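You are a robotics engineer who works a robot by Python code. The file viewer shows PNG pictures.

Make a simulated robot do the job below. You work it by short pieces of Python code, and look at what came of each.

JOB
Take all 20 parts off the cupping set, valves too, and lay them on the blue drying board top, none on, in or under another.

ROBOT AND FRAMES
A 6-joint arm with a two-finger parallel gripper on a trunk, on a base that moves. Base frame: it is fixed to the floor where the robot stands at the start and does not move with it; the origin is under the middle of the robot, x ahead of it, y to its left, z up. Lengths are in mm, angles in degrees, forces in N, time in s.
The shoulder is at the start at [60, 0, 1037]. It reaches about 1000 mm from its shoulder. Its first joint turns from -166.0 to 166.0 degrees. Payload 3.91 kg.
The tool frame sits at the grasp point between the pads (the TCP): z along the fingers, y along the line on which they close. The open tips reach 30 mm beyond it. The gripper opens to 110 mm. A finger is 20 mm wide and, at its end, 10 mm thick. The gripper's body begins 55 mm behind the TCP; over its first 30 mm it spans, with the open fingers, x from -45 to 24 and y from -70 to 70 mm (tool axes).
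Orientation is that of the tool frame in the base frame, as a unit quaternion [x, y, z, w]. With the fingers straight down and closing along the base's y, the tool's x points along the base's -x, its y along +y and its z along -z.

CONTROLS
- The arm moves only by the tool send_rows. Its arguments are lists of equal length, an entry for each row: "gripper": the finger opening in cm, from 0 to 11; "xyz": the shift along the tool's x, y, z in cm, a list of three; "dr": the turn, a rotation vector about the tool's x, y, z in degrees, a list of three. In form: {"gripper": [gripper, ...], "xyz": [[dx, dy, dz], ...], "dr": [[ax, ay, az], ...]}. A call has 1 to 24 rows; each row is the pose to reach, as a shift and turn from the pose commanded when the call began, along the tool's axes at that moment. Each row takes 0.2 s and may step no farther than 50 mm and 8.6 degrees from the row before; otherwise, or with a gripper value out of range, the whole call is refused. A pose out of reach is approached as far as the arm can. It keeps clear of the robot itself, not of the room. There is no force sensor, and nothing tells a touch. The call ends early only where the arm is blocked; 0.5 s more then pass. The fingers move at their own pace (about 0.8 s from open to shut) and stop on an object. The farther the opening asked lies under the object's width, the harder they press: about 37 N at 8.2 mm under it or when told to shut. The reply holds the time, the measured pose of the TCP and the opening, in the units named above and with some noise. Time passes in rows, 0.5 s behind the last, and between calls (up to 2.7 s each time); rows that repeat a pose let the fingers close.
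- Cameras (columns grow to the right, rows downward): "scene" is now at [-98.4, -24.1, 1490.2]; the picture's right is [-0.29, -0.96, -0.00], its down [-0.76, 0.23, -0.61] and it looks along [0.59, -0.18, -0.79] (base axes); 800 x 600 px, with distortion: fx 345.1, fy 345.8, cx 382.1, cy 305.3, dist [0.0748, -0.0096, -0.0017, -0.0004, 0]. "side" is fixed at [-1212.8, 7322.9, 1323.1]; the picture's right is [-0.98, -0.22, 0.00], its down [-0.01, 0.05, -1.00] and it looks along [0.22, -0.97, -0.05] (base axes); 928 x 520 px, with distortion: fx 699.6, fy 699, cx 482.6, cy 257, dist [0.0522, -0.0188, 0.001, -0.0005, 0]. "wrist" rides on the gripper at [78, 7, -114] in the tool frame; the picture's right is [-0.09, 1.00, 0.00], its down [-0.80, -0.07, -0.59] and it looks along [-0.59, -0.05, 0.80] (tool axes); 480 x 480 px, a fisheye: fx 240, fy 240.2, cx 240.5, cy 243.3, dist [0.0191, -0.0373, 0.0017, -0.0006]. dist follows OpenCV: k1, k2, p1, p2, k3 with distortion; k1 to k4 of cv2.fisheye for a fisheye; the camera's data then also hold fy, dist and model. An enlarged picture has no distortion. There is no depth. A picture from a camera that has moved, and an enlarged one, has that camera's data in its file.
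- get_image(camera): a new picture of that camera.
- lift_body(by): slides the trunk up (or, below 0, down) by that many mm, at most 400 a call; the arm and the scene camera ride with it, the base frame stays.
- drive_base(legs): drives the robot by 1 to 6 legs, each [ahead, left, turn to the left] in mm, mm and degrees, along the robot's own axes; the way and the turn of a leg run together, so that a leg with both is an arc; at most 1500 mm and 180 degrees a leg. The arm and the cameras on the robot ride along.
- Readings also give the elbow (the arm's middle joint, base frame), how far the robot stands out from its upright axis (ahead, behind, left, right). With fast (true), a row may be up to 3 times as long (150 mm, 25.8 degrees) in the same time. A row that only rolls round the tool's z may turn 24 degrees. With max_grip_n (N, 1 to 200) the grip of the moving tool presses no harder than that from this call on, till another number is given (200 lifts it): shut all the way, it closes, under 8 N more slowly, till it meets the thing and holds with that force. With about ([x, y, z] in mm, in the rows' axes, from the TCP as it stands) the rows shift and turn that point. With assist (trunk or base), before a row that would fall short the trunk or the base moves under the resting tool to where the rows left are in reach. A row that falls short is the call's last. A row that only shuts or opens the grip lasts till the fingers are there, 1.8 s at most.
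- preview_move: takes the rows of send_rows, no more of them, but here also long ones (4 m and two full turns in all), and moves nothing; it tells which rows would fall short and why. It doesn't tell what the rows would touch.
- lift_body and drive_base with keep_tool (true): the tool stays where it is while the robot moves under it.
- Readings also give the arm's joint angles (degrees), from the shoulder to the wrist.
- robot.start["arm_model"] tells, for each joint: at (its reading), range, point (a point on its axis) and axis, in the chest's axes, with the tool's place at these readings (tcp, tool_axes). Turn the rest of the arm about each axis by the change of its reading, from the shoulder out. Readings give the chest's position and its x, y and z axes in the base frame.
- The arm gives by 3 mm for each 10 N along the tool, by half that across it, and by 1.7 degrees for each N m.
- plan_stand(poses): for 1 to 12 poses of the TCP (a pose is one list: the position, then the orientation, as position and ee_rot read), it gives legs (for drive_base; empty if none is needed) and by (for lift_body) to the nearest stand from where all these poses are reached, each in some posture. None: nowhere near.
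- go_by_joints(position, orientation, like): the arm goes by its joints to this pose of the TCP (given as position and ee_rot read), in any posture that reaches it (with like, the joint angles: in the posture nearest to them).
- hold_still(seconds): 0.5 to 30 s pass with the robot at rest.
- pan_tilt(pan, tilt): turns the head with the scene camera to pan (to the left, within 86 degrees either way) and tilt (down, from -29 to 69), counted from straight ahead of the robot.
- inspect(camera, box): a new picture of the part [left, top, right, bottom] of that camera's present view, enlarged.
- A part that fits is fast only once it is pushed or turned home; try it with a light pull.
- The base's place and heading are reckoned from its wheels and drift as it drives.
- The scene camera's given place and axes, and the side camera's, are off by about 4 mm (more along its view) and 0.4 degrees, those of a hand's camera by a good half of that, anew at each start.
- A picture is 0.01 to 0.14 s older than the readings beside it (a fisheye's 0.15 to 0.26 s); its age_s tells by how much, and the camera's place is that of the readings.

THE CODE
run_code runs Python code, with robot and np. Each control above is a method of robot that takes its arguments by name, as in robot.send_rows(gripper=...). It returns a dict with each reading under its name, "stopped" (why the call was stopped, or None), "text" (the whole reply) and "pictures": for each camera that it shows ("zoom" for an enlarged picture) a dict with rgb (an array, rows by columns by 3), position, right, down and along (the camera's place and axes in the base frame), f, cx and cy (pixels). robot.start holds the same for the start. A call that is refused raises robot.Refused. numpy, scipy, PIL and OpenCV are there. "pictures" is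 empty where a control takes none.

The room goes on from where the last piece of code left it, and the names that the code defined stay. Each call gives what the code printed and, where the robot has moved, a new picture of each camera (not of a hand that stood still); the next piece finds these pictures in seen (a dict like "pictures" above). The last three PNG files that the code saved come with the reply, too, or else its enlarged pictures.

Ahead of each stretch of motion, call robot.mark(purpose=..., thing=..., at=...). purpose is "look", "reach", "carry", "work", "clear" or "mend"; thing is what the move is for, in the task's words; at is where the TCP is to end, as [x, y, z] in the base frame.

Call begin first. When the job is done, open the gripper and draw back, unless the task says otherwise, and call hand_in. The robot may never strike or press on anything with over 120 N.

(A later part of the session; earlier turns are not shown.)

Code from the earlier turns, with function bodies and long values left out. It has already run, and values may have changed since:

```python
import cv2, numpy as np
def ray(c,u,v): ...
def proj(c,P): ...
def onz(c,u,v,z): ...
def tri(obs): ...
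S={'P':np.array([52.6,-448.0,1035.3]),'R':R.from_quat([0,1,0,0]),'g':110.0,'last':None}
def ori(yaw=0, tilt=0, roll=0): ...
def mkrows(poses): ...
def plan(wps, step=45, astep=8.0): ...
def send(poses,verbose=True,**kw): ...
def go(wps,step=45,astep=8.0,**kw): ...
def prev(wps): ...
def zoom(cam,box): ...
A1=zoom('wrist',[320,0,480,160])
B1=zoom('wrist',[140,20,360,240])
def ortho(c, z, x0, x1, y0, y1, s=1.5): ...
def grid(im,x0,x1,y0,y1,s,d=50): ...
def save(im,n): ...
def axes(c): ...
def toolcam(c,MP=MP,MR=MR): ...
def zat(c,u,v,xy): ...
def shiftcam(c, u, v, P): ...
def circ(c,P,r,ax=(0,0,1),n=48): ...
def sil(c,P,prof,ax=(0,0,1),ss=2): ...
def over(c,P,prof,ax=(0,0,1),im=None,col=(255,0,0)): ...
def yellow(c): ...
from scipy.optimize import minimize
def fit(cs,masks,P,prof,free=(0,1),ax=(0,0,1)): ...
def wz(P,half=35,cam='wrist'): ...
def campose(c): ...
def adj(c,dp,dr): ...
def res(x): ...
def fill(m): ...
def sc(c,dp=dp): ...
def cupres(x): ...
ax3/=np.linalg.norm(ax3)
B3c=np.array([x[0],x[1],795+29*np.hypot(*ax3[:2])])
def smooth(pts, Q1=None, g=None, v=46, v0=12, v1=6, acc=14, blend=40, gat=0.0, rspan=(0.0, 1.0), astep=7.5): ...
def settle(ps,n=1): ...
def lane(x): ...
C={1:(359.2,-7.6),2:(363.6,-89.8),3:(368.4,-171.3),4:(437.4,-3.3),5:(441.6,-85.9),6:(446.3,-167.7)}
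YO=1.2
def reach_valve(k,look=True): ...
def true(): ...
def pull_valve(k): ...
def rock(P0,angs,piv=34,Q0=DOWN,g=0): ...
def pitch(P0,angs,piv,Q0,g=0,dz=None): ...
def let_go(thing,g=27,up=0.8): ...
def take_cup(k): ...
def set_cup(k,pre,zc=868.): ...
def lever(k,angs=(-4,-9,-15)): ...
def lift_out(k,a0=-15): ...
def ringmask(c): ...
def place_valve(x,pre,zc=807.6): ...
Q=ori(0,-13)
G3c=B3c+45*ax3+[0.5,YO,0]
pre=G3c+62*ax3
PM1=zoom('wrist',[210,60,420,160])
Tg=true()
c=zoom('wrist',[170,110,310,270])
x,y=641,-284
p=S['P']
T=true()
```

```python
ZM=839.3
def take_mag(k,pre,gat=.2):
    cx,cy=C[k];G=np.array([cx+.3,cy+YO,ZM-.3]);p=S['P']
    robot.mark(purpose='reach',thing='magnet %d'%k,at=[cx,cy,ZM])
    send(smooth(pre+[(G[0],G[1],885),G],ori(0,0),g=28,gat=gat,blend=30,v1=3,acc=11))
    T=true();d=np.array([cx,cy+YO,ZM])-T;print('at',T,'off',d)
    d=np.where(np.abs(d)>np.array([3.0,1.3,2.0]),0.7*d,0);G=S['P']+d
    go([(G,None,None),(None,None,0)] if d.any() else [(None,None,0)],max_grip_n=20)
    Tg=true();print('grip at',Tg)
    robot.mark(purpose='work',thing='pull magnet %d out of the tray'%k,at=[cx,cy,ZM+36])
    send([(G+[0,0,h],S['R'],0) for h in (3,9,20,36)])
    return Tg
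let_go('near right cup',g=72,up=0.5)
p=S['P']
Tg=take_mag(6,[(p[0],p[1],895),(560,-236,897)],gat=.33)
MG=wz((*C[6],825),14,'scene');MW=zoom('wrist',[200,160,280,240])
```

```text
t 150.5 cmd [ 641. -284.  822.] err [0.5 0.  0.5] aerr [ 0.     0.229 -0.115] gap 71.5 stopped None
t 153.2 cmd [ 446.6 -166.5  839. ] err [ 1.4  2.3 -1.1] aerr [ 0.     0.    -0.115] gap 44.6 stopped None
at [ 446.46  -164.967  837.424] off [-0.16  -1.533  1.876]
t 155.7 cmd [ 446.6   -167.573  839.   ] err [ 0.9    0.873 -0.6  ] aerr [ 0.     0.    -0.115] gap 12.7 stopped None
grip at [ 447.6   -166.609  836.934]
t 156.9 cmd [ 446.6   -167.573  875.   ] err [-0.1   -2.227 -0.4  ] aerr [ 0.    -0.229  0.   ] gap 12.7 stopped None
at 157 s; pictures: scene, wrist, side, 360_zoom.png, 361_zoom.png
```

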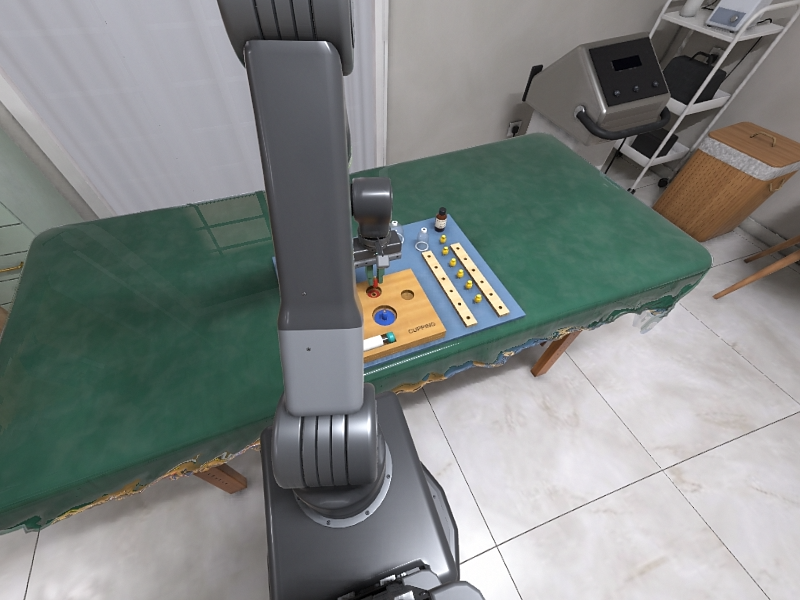

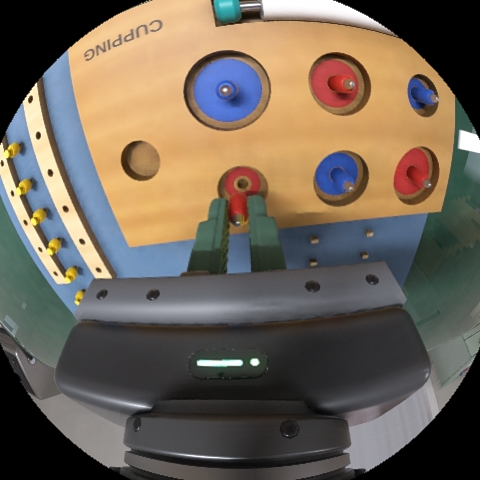

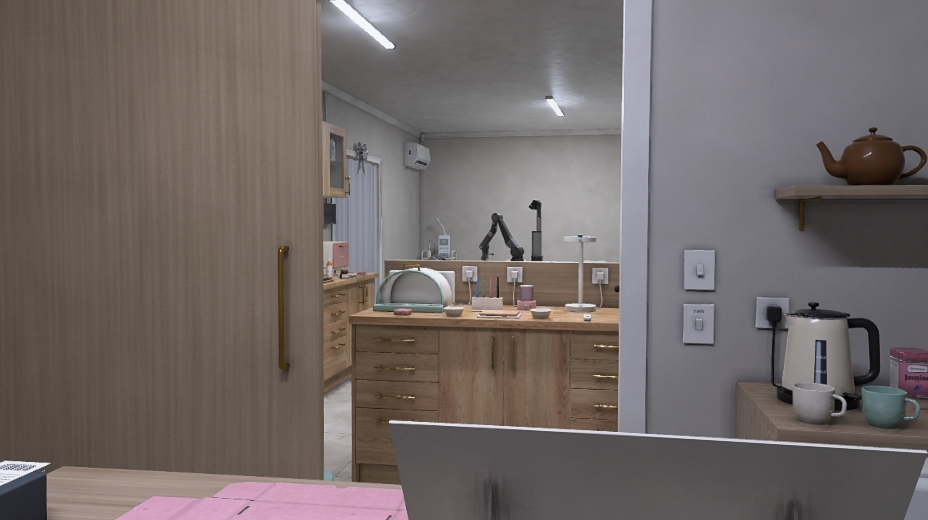

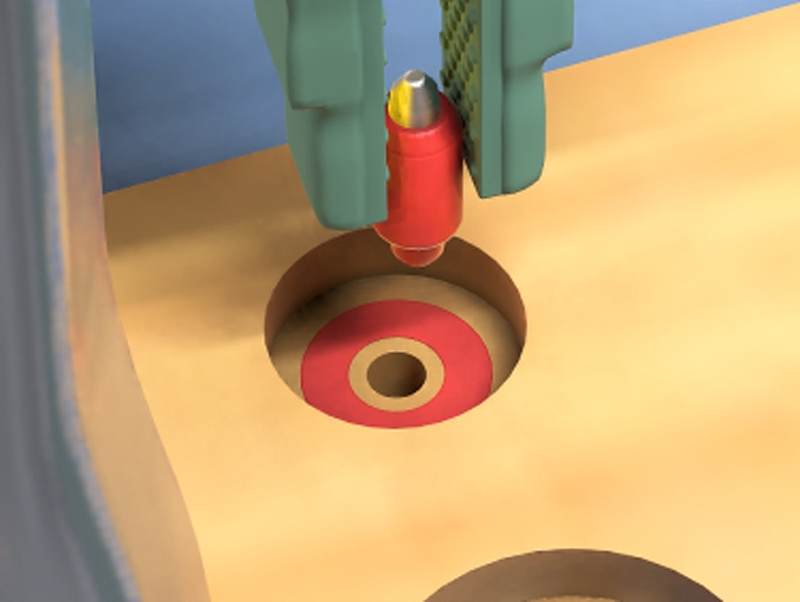

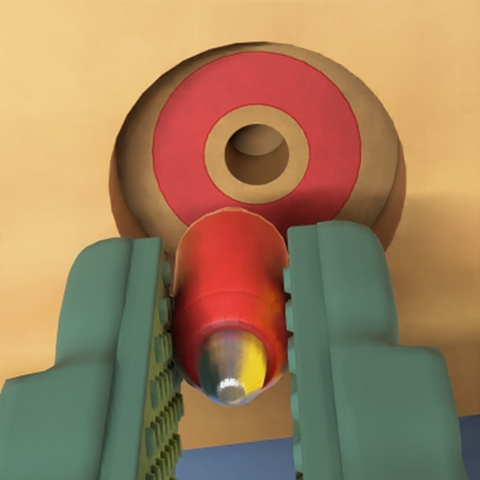

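```python
MPOS={6:(572,-290),3:(572,-235),5:(570,-180),2:(530,-292),1:(528,-237),4:(526,-182)}
def place_mag(k,Tg,pre):
    x,y=MPOS[k];zc=778.3+(Tg[2]-786.0)
    robot.mark(purpose='carry',thing='magnet %d'%k,at=[float(x),float(y),float(zc)])
    send(smooth(pre+[(x,y,880),(x,y,zc-0.8)],ori(0),v1=1.5,acc=8,v0=14,blend=28));T=true();print('down',T,'expected contact',zc)
    return T,zc
p=S['P']
T,zc=place_mag(6,Tg,[(p[0]+6,p[1]-5,892)])
MG2=wz((*MPOS[6],800),10,'scene')
```

```text
t 159.0 cmd [ 572.    -290.     828.434] err [-1.9   -2.    -0.334] aerr [ 0.    -0.229  0.   ] gap 12.7 stopped None
down [ 571.195 -292.353  828.291] expected contact 829.2342915499999
at 159 s; pictures: scene, wrist, side, 366_zoom.png
```

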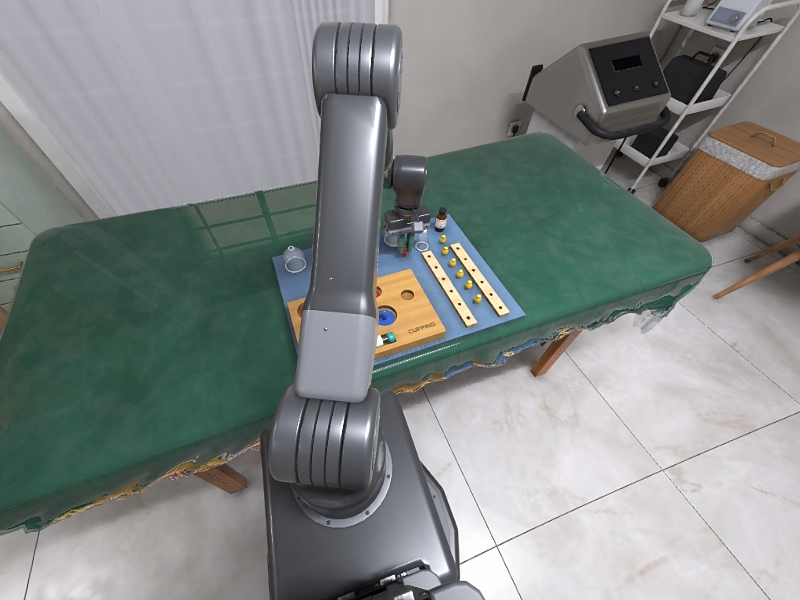

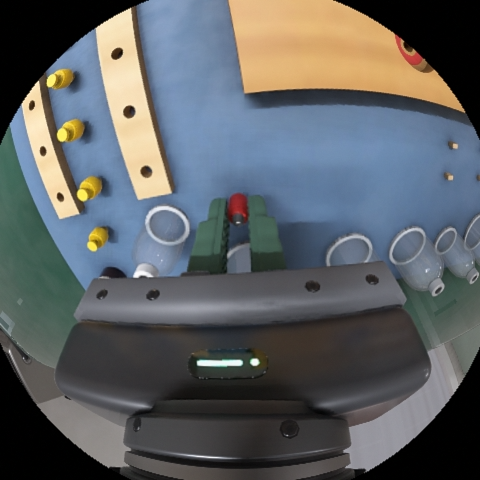

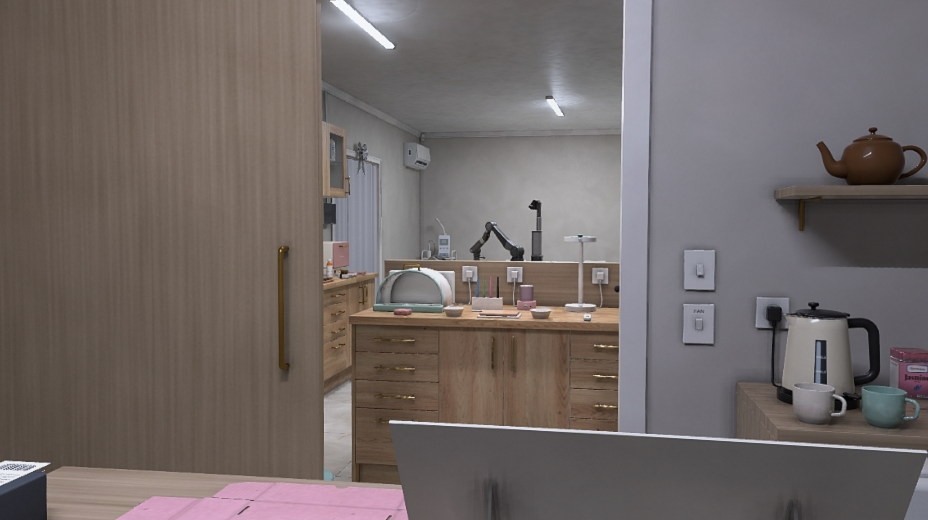

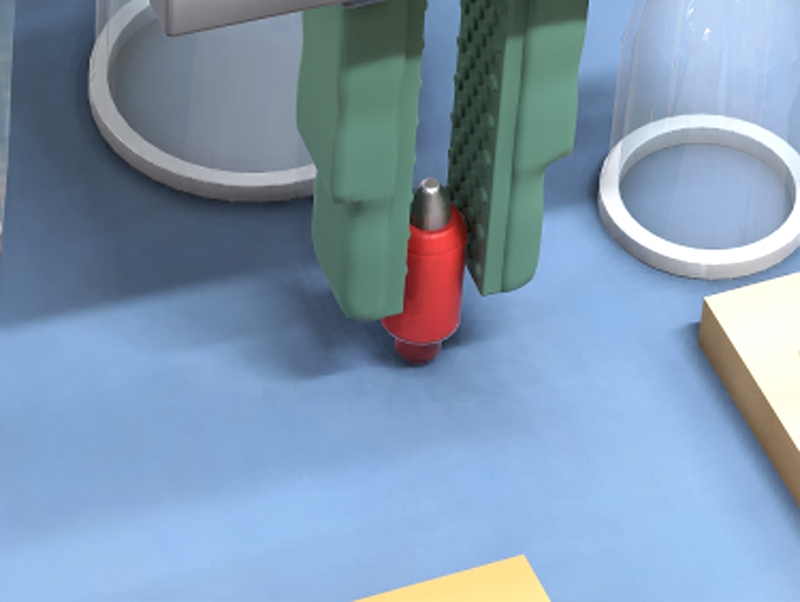

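```python
def open_at(thing,g):
    p=S['P']
    robot.mark(purpose='clear',thing=thing,at=[float(p[0]),float(p[1]),float(p[2]+50)])
    send([(p,S['R'],g),(p,S['R'],g)])
open_at('magnet',28)
MG3=wz((*MPOS[6],800),10,'scene')
```

```text
t 160.0 cmd [ 572.    -290.     828.434] err [-1.7   -1.2   -1.334] aerr [ 0.115 -0.115  0.   ] gap 27.7 stopped None
at 160 s; pictures: scene, wrist, side, 370_zoom.png
```

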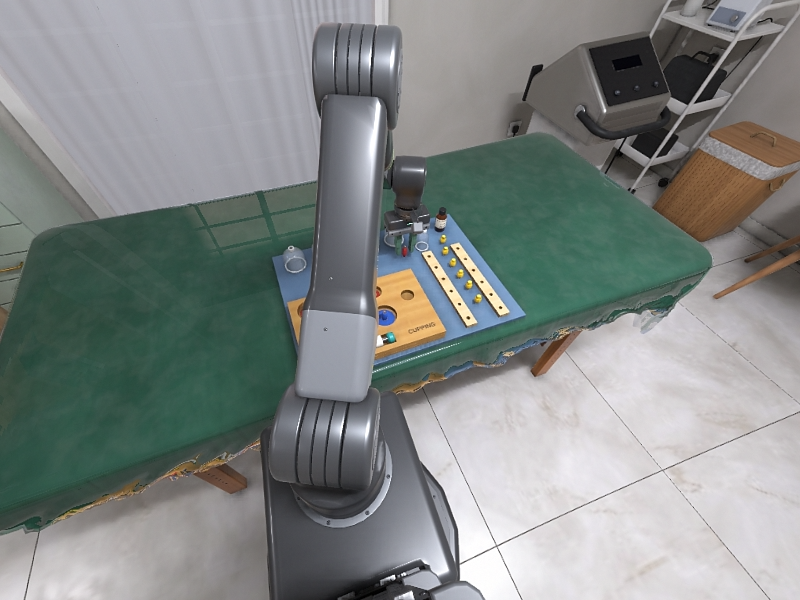

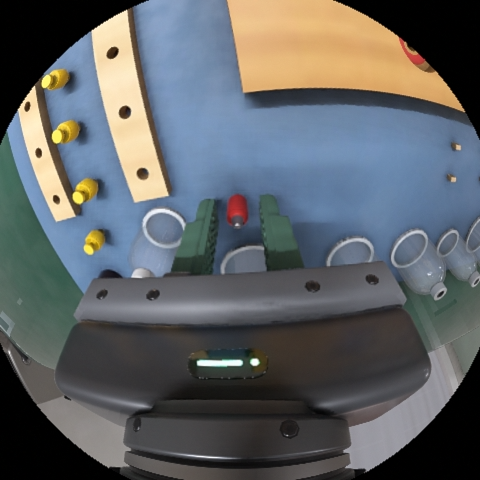

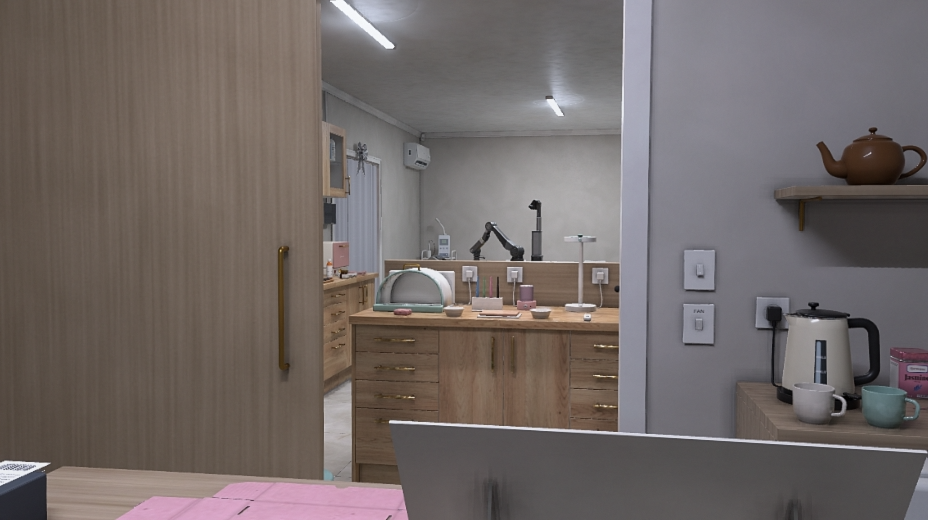

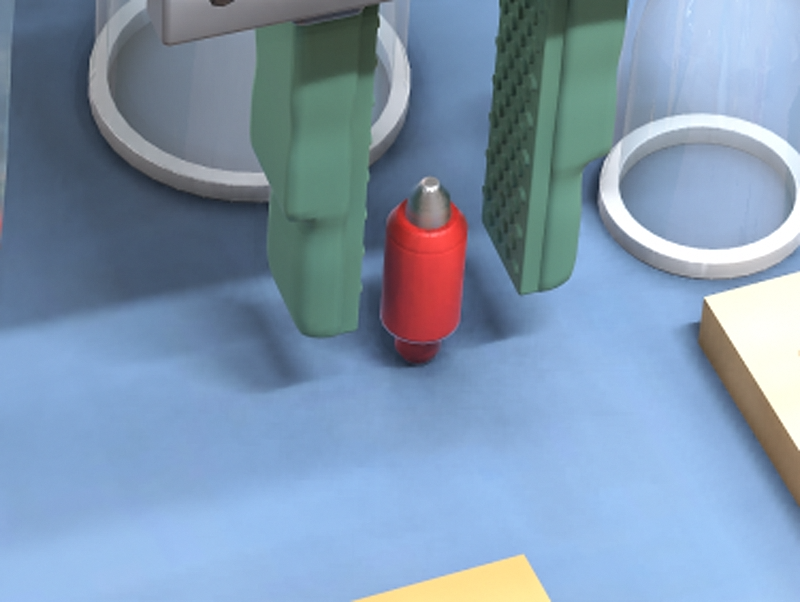

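```python
def mag(k):
    p=S['P']
    Tg=take_mag(k,[(p[0],p[1],880)])
    assert 12.0<S['last']['finger_gap']<14.0
    p=S['P'];d=np.array(MPOS[k])-p[:2];d=d/np.linalg.norm(d)*8
    T,zc=place_mag(k,Tg,[(p[0]+d[0],p[1]+d[1],895)])
    if T[2]>zc+2.5: print('high?');return
    open_at('magnet',28)
    return zoom('wrist',[190,150,290,250])
m3=mag(3)
m5=mag(5)
```

```text
t 162.5 cmd [ 368.7 -170.1  839. ] err [-1.1 -0.9 -0.1] aerr [0.115 0.115 0.   ] gap 27.7 stopped None
at [ 368.16  -170.069  839.231] off [ 0.24  -0.031  0.069]
t 163.7 cmd [ 368.7 -170.1  839. ] err [-1.1 -1.  -0.4] aerr [0. 0. 0.] gap 12.8 stopped None
grip at [ 367.701 -171.754  837.803]
t 165.0 cmd [ 368.7 -170.1  875. ] err [1.2 0.5 0.6] aerr [0.115 0.    0.   ] gap 12.8 stopped None
t 167.5 cmd [ 572.    -235.     829.303] err [1.7   0.6   1.697] aerr [-0.115 -0.115  0.   ] gap 12.8 stopped None
down [ 573.555 -235.512  830.353] expected contact 830.1028968599999
t 168.4 cmd [ 572.    -235.     829.303] err [ 0.5   -0.4    0.697] aerr [ 0.    -0.115  0.   ] gap 27.9 stopped None
t 170.6 cmd [441.9 -84.7 839. ] err [ 0.9  1.1 -0.1] aerr [-0.115  0.     0.   ] gap 27.9 stopped None
at [441.457 -84.926 839.888] off [ 0.143  0.226 -0.588]
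t 172.1 cmd [441.9 -84.7 839. ] err [ 0.4  0.6 -0.1] aerr [0.    0.229 0.   ] gap 13.0 stopped None
grip at [442.017 -85.21  838.971]
t 173.3 cmd [441.9 -84.7 875. ] err [-1.1 -0.3  2.1] aerr [0.115 0.229 0.   ] gap 13.0 stopped None
t 175.4 cmd [ 570.    -180.     830.471] err [-0.6   -1.5    0.729] aerr [0.115 0.229 0.   ] gap 13.0 stopped None
down [ 570.789 -180.752  831.179] expected contact 831.27073001
t 176.4 cmd [ 570.    -180.     830.471] err [ 0.    -0.8   -0.171] aerr [0.115 0.229 0.   ] gap 27.9 stopped None
at 176 s; pictures: scene, wrist, side, 380_zoom.png, 389_zoom.png
```

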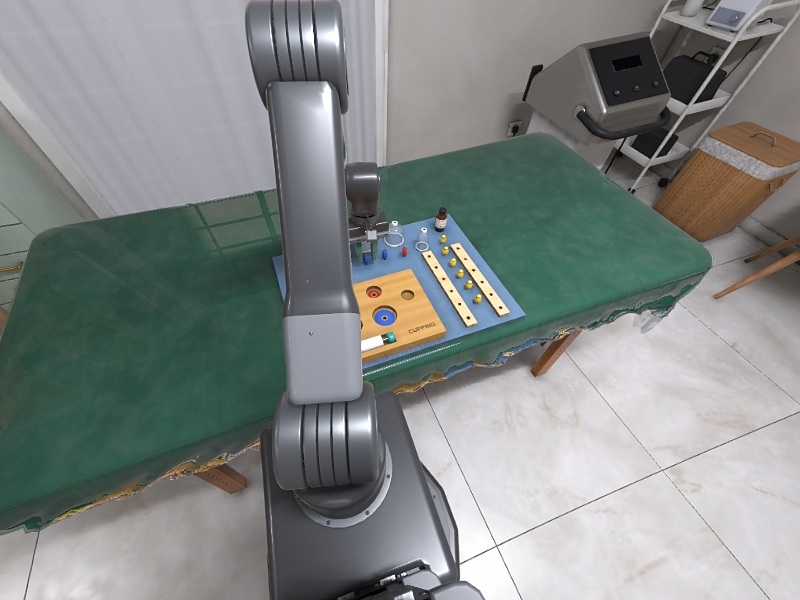

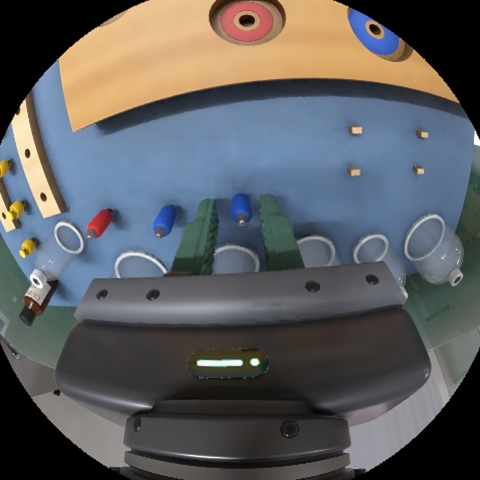

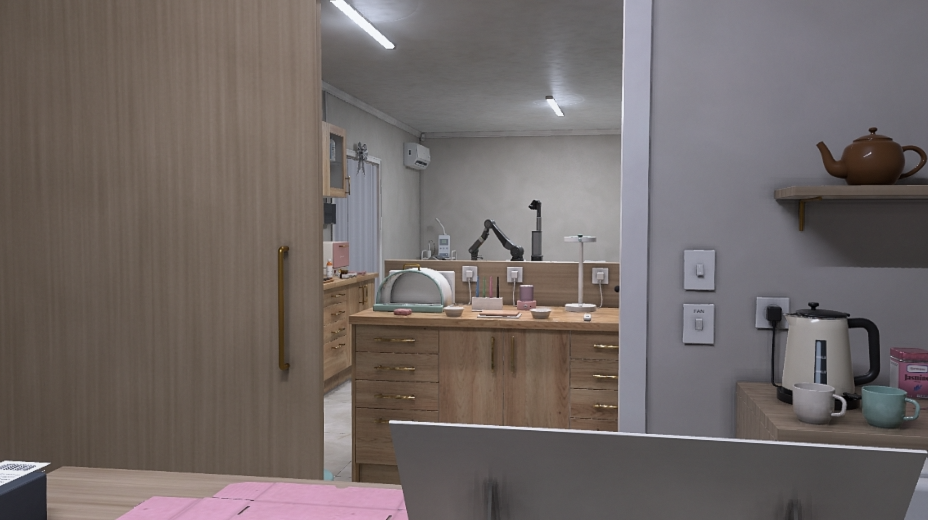

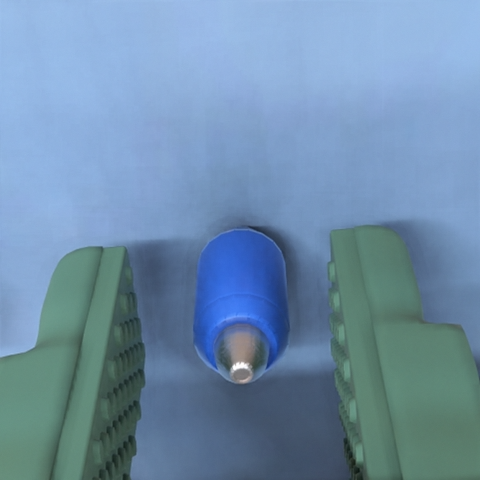

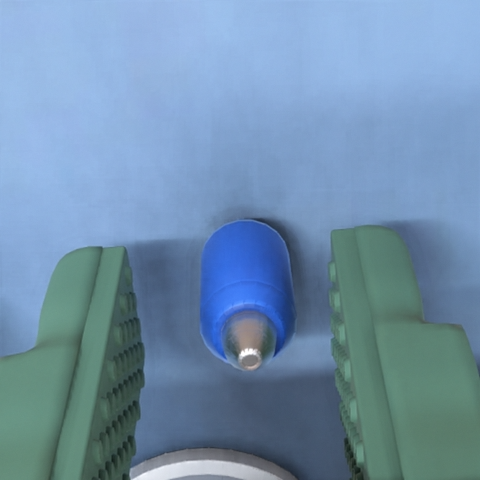

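```python
m2=mag(2)
m1=mag(1)
m4=mag(4)
```

```text
t 178.9 cmd [363.9 -88.6 839. ] err [0.2 0.8 1.4] aerr [0.    0.229 0.   ] gap 27.9 stopped None
at [364.376 -87.446 839.527] off [-0.776 -1.154 -0.227]
t 180.1 cmd [363.9 -88.6 839. ] err [0.5 0.9 1.5] aerr [0.    0.115 0.   ] gap 12.5 stopped None
grip at [364.618 -87.332 839.632]
t 181.5 cmd [363.9 -88.6 875. ] err [-0.2 -0.6  0. ] aerr [0.    0.115 0.   ] gap 12.5 stopped None
t 183.9 cmd [ 530.    -292.     831.132] err [-0.2   -0.7    0.168] aerr [0.115 0.115 0.   ] gap 12.5 stopped None
down [ 528.845 -294.481  831.797] expected contact 831.9321844099999
t 184.9 cmd [ 530.    -292.     831.132] err [ 0.8   -0.7    0.168] aerr [0.115 0.229 0.   ] gap 27.7 stopped None
t 187.7 cmd [359.5  -6.4 839. ] err [ 0.9 -0.   2.5] aerr [ 0.     0.115 -0.115] gap 27.7 stopped None
at [360.347  -7.944 840.166] off [-1.147  1.544 -0.866]
t 189.0 cmd [359.5    -5.319 839.   ] err [ 0.7   -0.081  1.6  ] aerr [-0.115  0.229  0.   ] gap 13.0 stopped None
grip at [360.26   -5.578 841.038]
t 190.3 cmd [359.5    -5.319 875.   ] err [-0.8    1.519 -0.4  ] aerr [-0.115  0.229  0.   ] gap 12.9 stopped None
t 193.0 cmd [ 528.    -237.     832.538] err [-0.3   -2.3   -1.838] aerr [0.    0.229 0.   ] gap 12.9 stopped None
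down [ 527.334 -239.338  832.514] expected contact 833.3375903
t 194.0 cmd [ 528.    -237.     832.538] err [-1.5   -2.    -0.938] aerr [0.    0.344 0.   ] gap 27.8 stopped None
t 196.6 cmd [437.7  -2.1 839. ] err [-1.5 -1.  -0.2] aerr [0.115 0.115 0.   ] gap 27.8 stopped None
at [436.932  -3.317 837.518] off [0.468 1.217 1.782]
t 197.8 cmd [437.7  -2.1 839. ] err [-1.3 -1.5  0. ] aerr [0.229 0.115 0.   ] gap 12.8 stopped None
grip at [436.088  -2.508 838.01 ]
t 199.2 cmd [437.7  -2.1 875. ] err [-2.2  1.5  1.2] aerr [0.115 0.115 0.   ] gap 12.8 stopped None
t 201.4 cmd [ 526.   -182.    829.51] err [-1.4   0.6   1.49] aerr [0. 0. 0.] gap 12.8 stopped None
down [ 525.073 -182.649  829.003] expected contact 830.30996597
t 202.6 cmd [ 526.   -182.    829.51] err [-0.7   0.2  -0.91] aerr [0. 0. 0.] gap 28.0 stopped None
at 203 s; pictures: scene, wrist, side, 399_zoom.png, 408_zoom.png, 417_zoom.png
```

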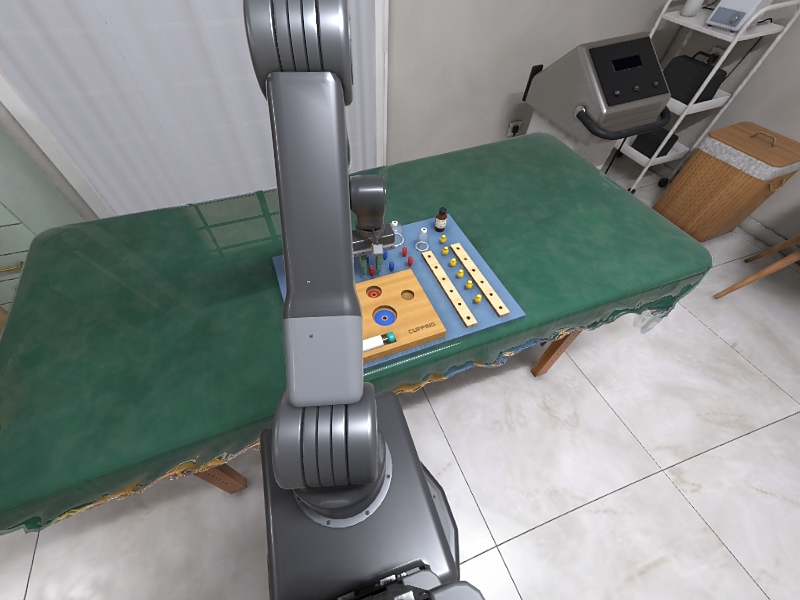

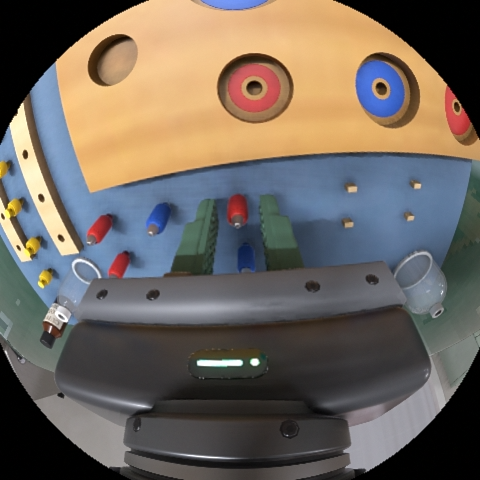

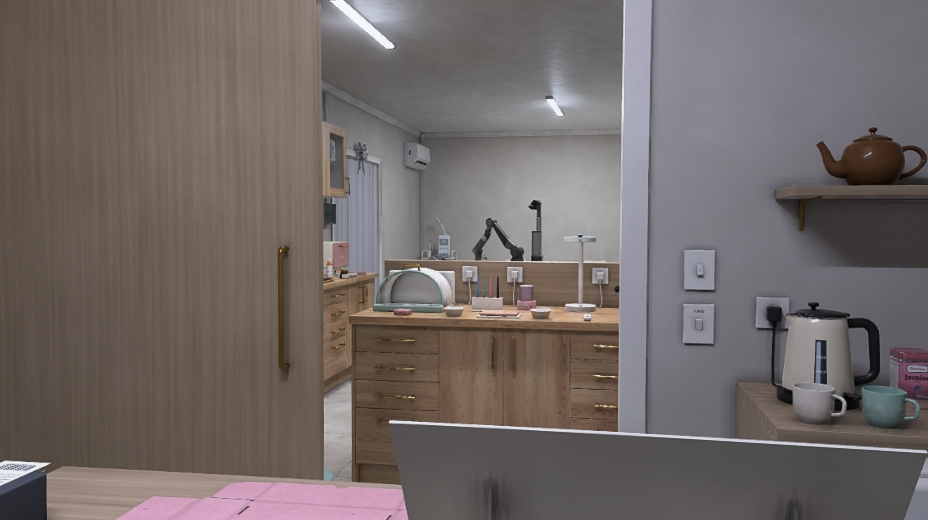

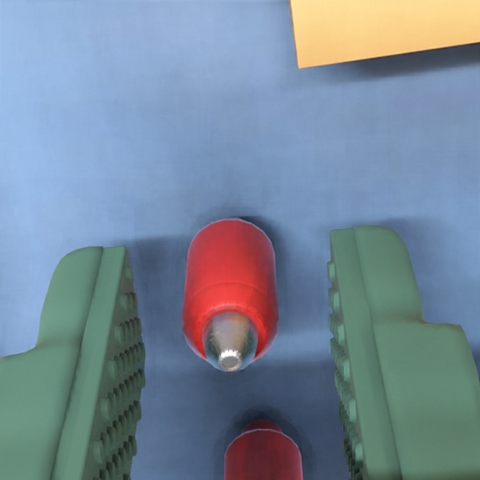

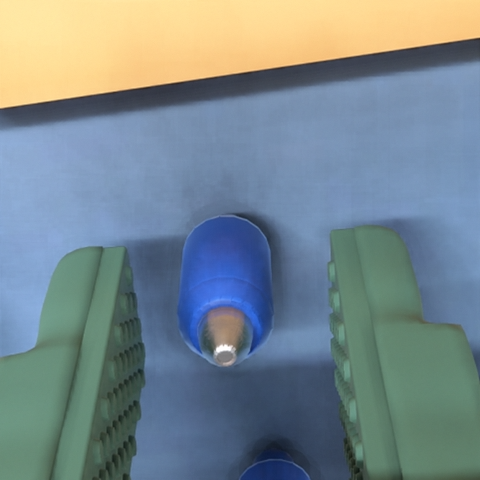

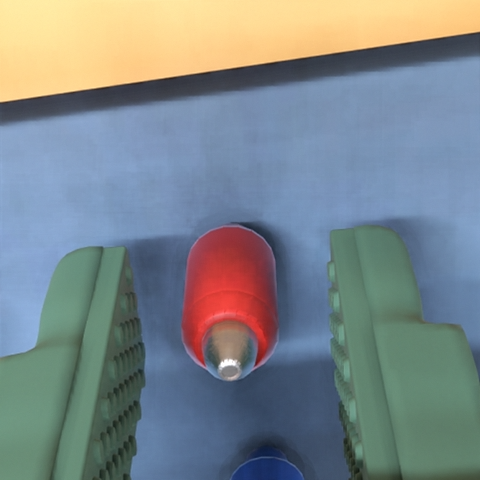

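```python
CH=zoom('wrist',[325,160,445,250]);CH0=robot.get_image(camera='wrist')['pictures']['wrist']
PS=wz((302,-160,810),16,'scene')
for nm,c,pts in (('B1',B1,[(81,74),(98,144),(367,3),(359,86)]),('PM1',PM1,[(23,286),(34,345),(375,223),(341,295)])):
    print(nm,[onz(c,*p,807)[:2] for p in pts])
def white(c):
    h=cv2.cvtColor(np.ascontiguousarray(c['rgb']),cv2.COLOR_RGB2HSV)
    m=((h[...,1]<35)&(h[...,2]>170)).astype(np.uint8);m=cv2.morphologyEx(m,cv2.MORPH_OPEN,np.ones((7,7),np.uint8))
    n,l,st,_=cv2.connectedComponentsWithStats(m);u,v=proj(c,(299.5,-88,812))[0];return (l==l[int(v),int(u)]).astype(float)
cs=[B1,PM1,A1];ms=[white(c) for c in cs]
def pf(x):
    ax=np.array([-np.sin(x[3]/50),np.cos(x[3]/50),0])
    return sum(np.abs(sil(c,x[:3],[(x[4],-x[5]),(x[4],x[5])],ax)-m).sum()/m.sum() for c,m in zip(cs[:2],ms[:2]))
x0=np.array([299.5,-88,808,2.7,13,56])
o=minimize(pf,x0,method='Nelder-Mead',options=dict(initial_simplex=np.vstack([x0,x0+np.diag([2,2,2,.5,1,2])]),xatol=.03,fatol=1e-4,maxiter=900));xp=o.x;print(xp,o.fun,np.degrees(xp[3]/50))
axp=np.array([-np.sin(xp[3]/50),np.cos(xp[3]/50),0])
save(np.hstack([over(c,xp[:3],[(xp[4],-xp[5]),(xp[4],xp[5])],axp) for c in cs]),'o.png')
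save(CH['rgb'],'ch.png');save(PS['rgb'],'ps.png')
```

```text
B1 [array([ 290.315, -176.13 ]), array([ 318.236, -174.983]), array([281.135, -12.328]), array([309.388, -10.813])]
PM1 [array([ 290.548, -176.109]), array([ 318.931, -174.083]), array([281.751, -11.905]), array([309.786, -10.244])]
[298.631 -88.648 809.038   2.764  11.763  54.752] 0.12105541208576862 3.167553126998061
at 203 s; pictures: o.png, ch.png, ps.png
```

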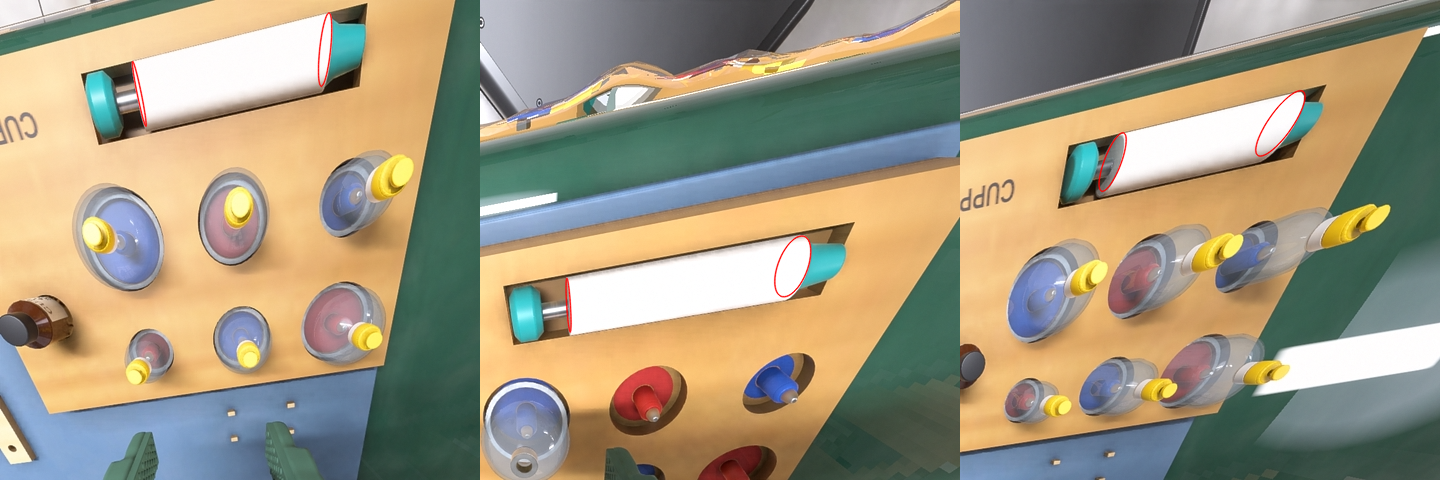

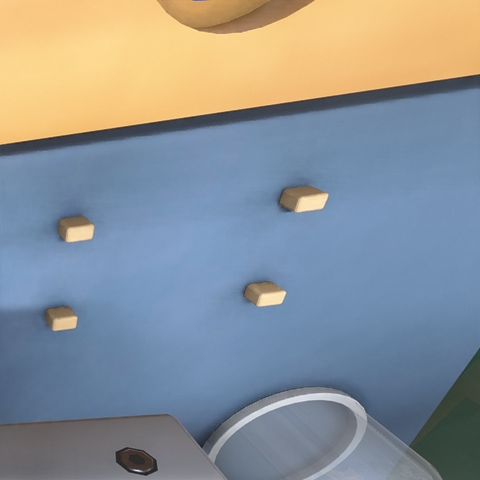

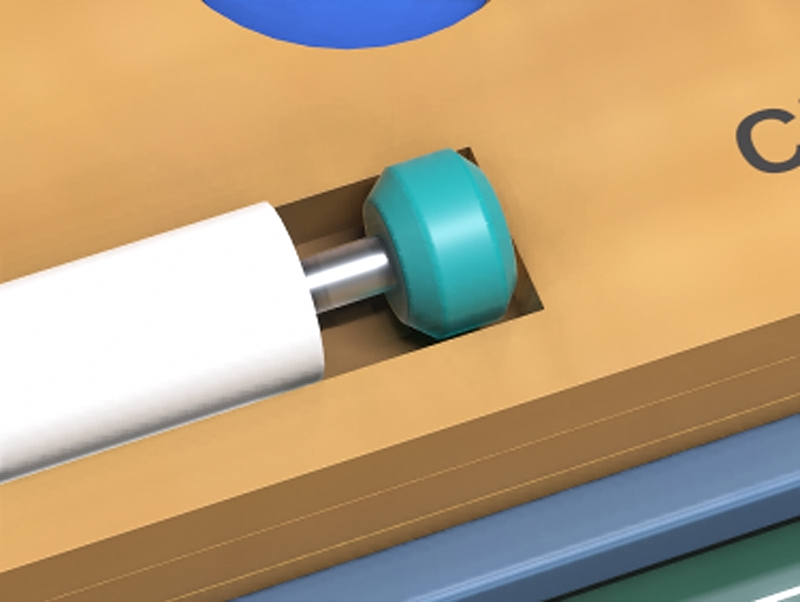

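```python
K=np.array([onz(CH,*p,784) for p in [(79,231),(311,200),(64,321),(271,296)]]);print(K,K.mean(0))
QP=ori(93.2);p=S['P'];GP=np.array([300.0,-92,836.5])
print(prev([((p[0],p[1],890),None,46),((300,-92,890),QP,None),(GP,None,None),((534,-59,890),None,None),((534,-59,820),None,None)]))
robot.mark(purpose='reach',thing='pump',at=[300.,-92.,837.])
ps=smooth([(p[0],p[1],892),(GP[0],GP[1],892),(GP[0],GP[1],850)],QP,g=48,gat=.15,rspan=(.12,.93),blend=30,v1=8,acc=11,astep=8.2)
send(settle(ps,2))
c=zoom('wrist',[150,90,330,270]);print(campose(c)[0])
save(over(c,(299.8,-88.6,808),[(13,-56),(13,0),(13,56)],axp),'o.png')
```

```text
[[519.73  -95.307 784.   ]
 [515.93  -29.176 784.   ]
 [552.083 -93.488 784.   ]
 [548.266 -27.397 784.   ]] [534.002 -61.342 784.   ]
every row is in reach
t 206.1 cmd [300. -92. 850.] err [-0.4  0.8 -0.5] aerr [-0.    -0.    -0.038] gap 47.8 stopped None
[299.813 -90.837 849.883]
at 206 s; pictures: scene, wrist, side, o.png
```

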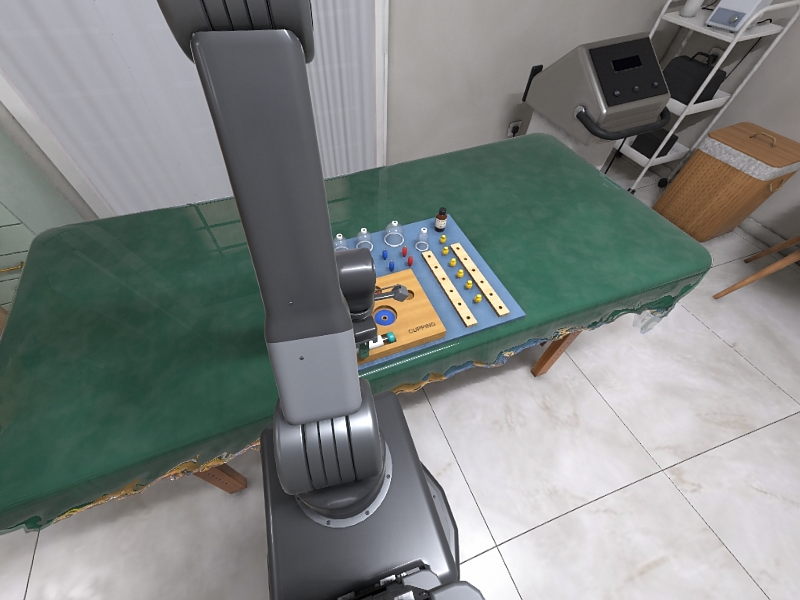

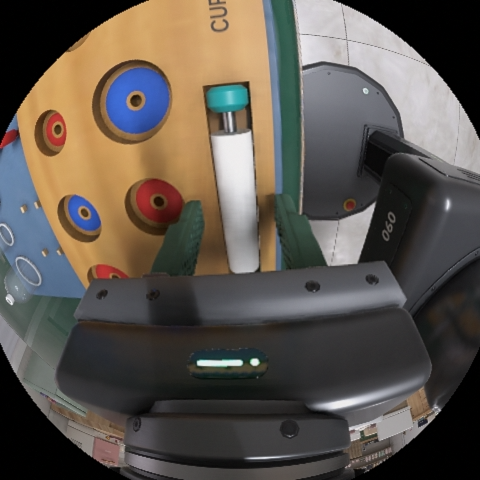

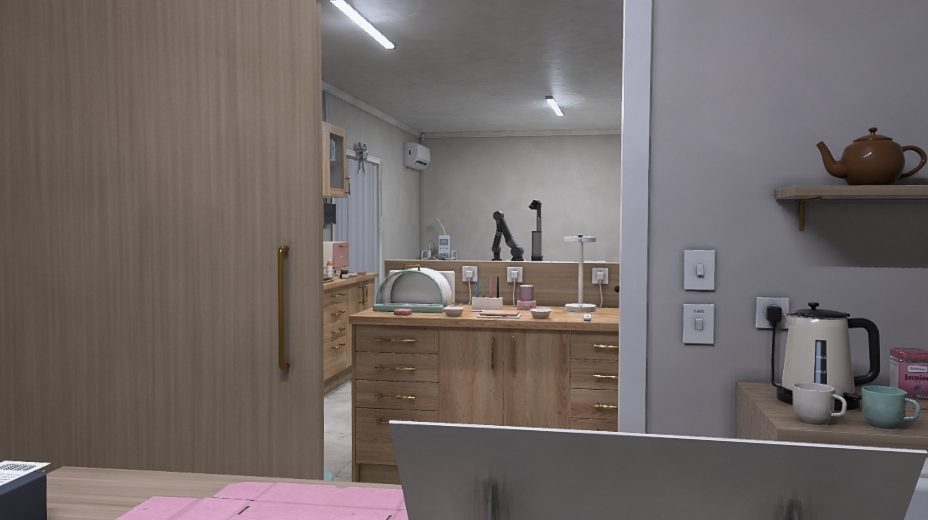

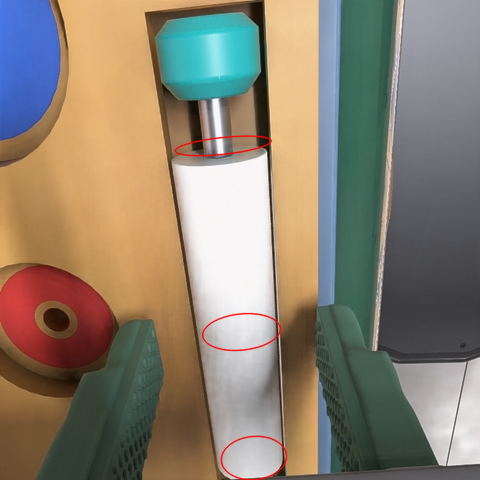

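```python
GP=np.array([300.0,-92,836.3])
send([(np.array([300,-92,z]),QP,40) for z in (843,838.5,836.3)]+[(GP,QP,0)],max_grip_n=22);Tg=true();print(Tg)
robot.mark(purpose='carry',thing='pump',at=[534.,-58.,821.])
send([(GP+[0,0,h],QP,0) for h in (3,8,16,26)])
c=zoom('wrist',[150,90,330,270]);print(campose(c)[0]);PS=wz((302,-140,830),22,'scene')
```

```text
t 208.8 cmd [300.  -92.  836.3] err [-0.9  0.1  1.3] aerr [-0.    -0.     0.041] gap 24.7 stopped None
[298.739 -91.494 837.495]
t 210.1 cmd [300.  -92.  862.3] err [0.2 0.1 2.3] aerr [-0.    -0.     0.041] gap 24.7 stopped None
[298.188 -93.107 862.53 ]
at 210 s; pictures: scene, wrist, side, 430_zoom.png, 432_zoom.png
```

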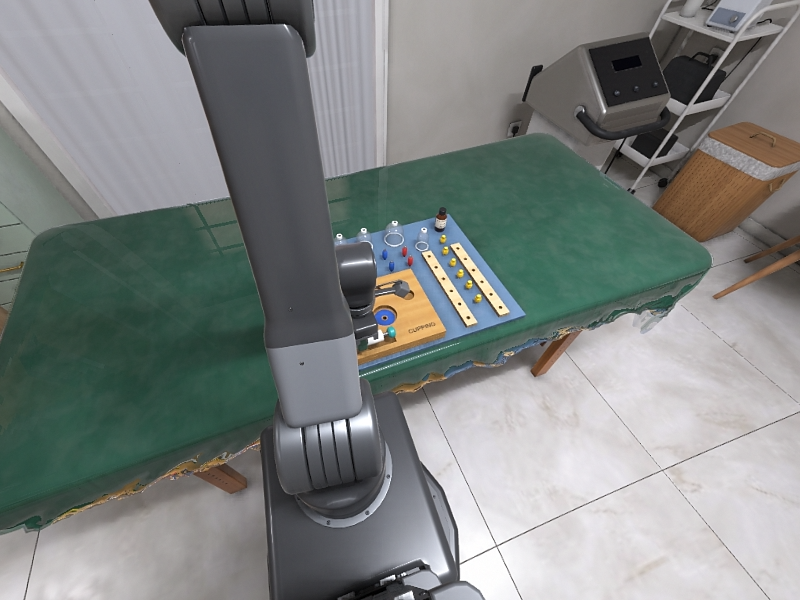

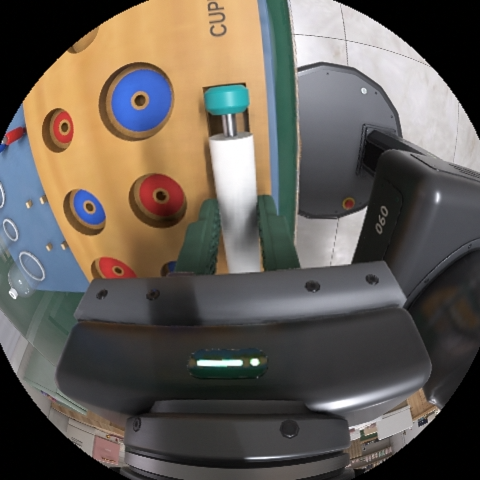

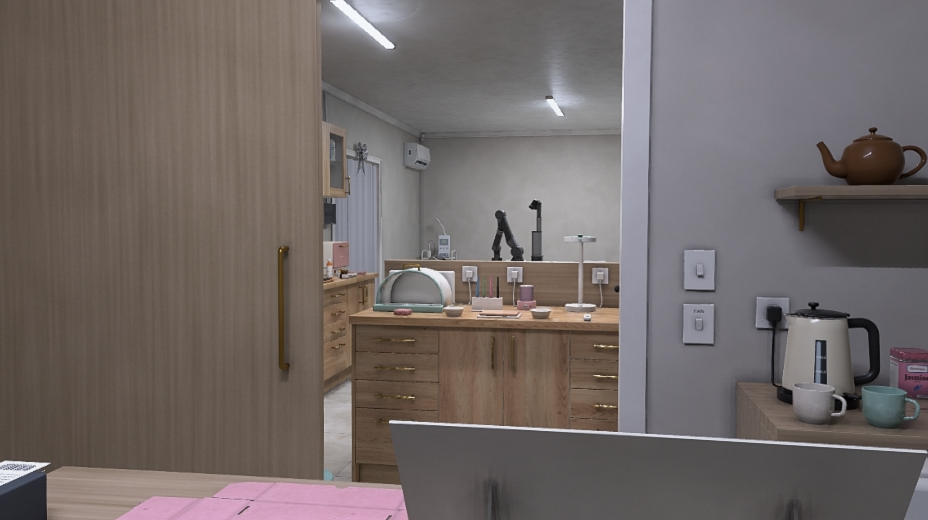

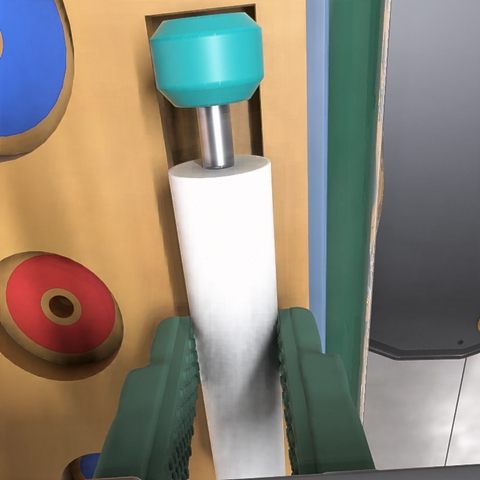

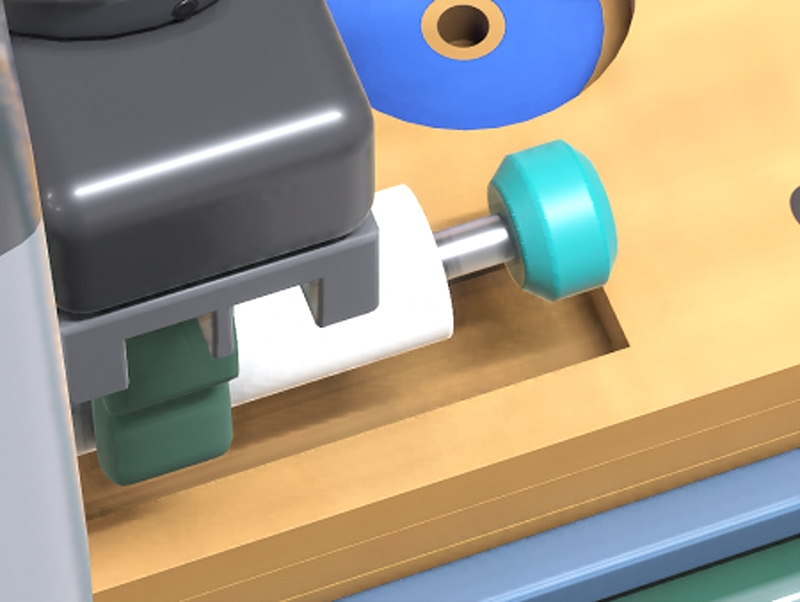

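```python
p=S['P'];x,y=533.5,-58
send(settle(smooth([(p[0]+10,p[1]+1,874),(x,y,874),(x,y,838)],v=40,v0=12,v1=6,acc=9,blend=28),2))
c=zoom('wrist',[170,100,310,260]);T,Q=campose(c);print(T)
im=c['rgb'].copy()
for kk in K:
    u,v=proj(c,kk)[0];cv2.drawMarker(im,(int(u),int(v)),(255,0,0),0,12,1)
save(im,'o.png')
```

```text
t 212.5 cmd [533.5 -58.  838. ] err [-0.9  0.1  0.7] aerr [ 0.005 -0.162  0.041] gap 24.7 stopped None
[534.324 -57.08  838.629]
at 213 s; pictures: scene, wrist, side, o.png
```

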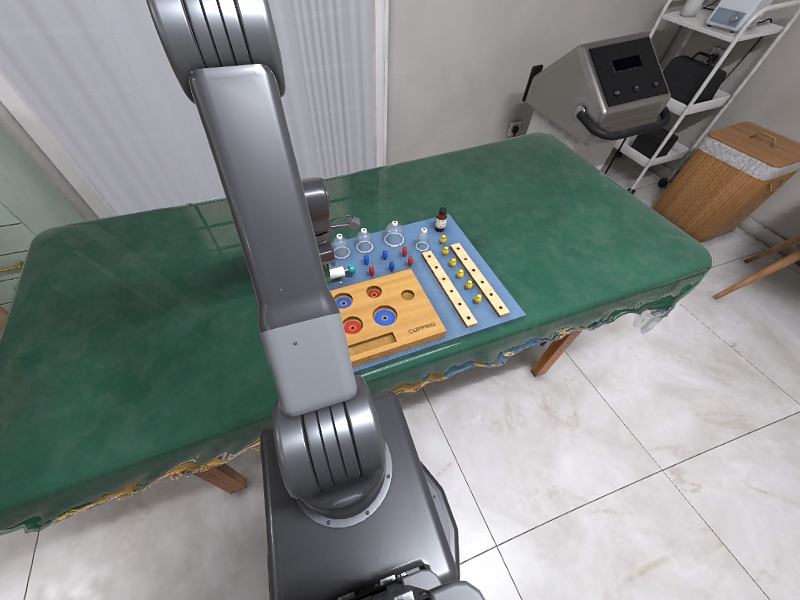

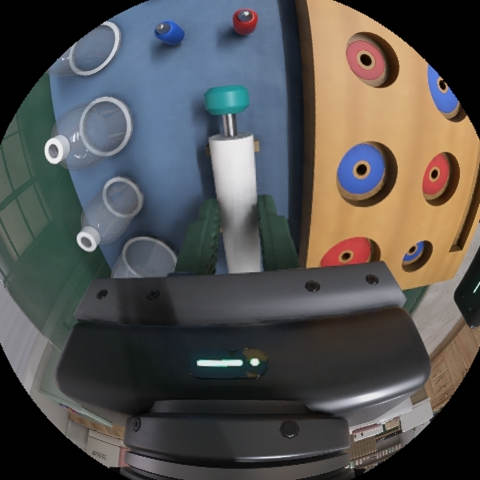

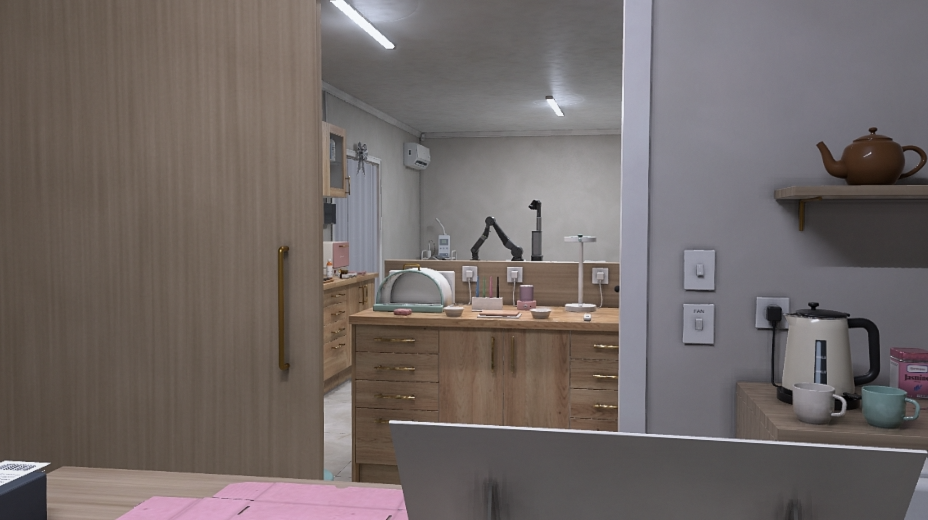

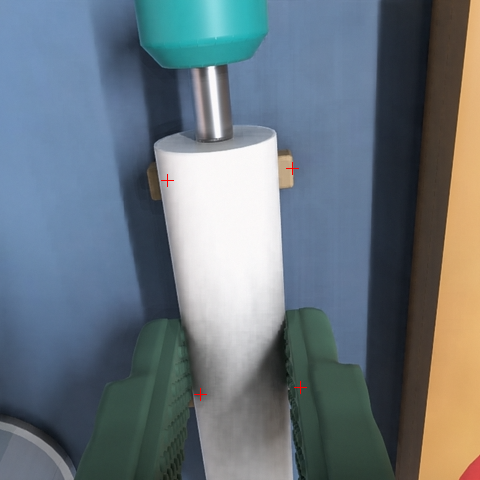

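```python
send(smooth([(x,y,819.8)],v0=7,v1=1.5,acc=4));T=true();print(T)
c1_=zoom('wrist',[170,100,310,260])
assert T[2]<822.8
open_at('pump',44)
c2_=zoom('wrist',[170,100,310,260])
```

```text
t 213.4 cmd [533.5 -58.  819.8] err [-1.2 -0.3  1.2] aerr [-0.    -0.     0.041] gap 24.7 stopped None
[531.711 -58.65  822.104]
t 214.3 cmd [533.5 -58.  819.8] err [-1.8 -0.7  0.1] aerr [-0.    -0.     0.041] gap 43.8 stopped None
at 214 s; pictures: scene, wrist, side, 439_zoom.png, 441_zoom.png
```

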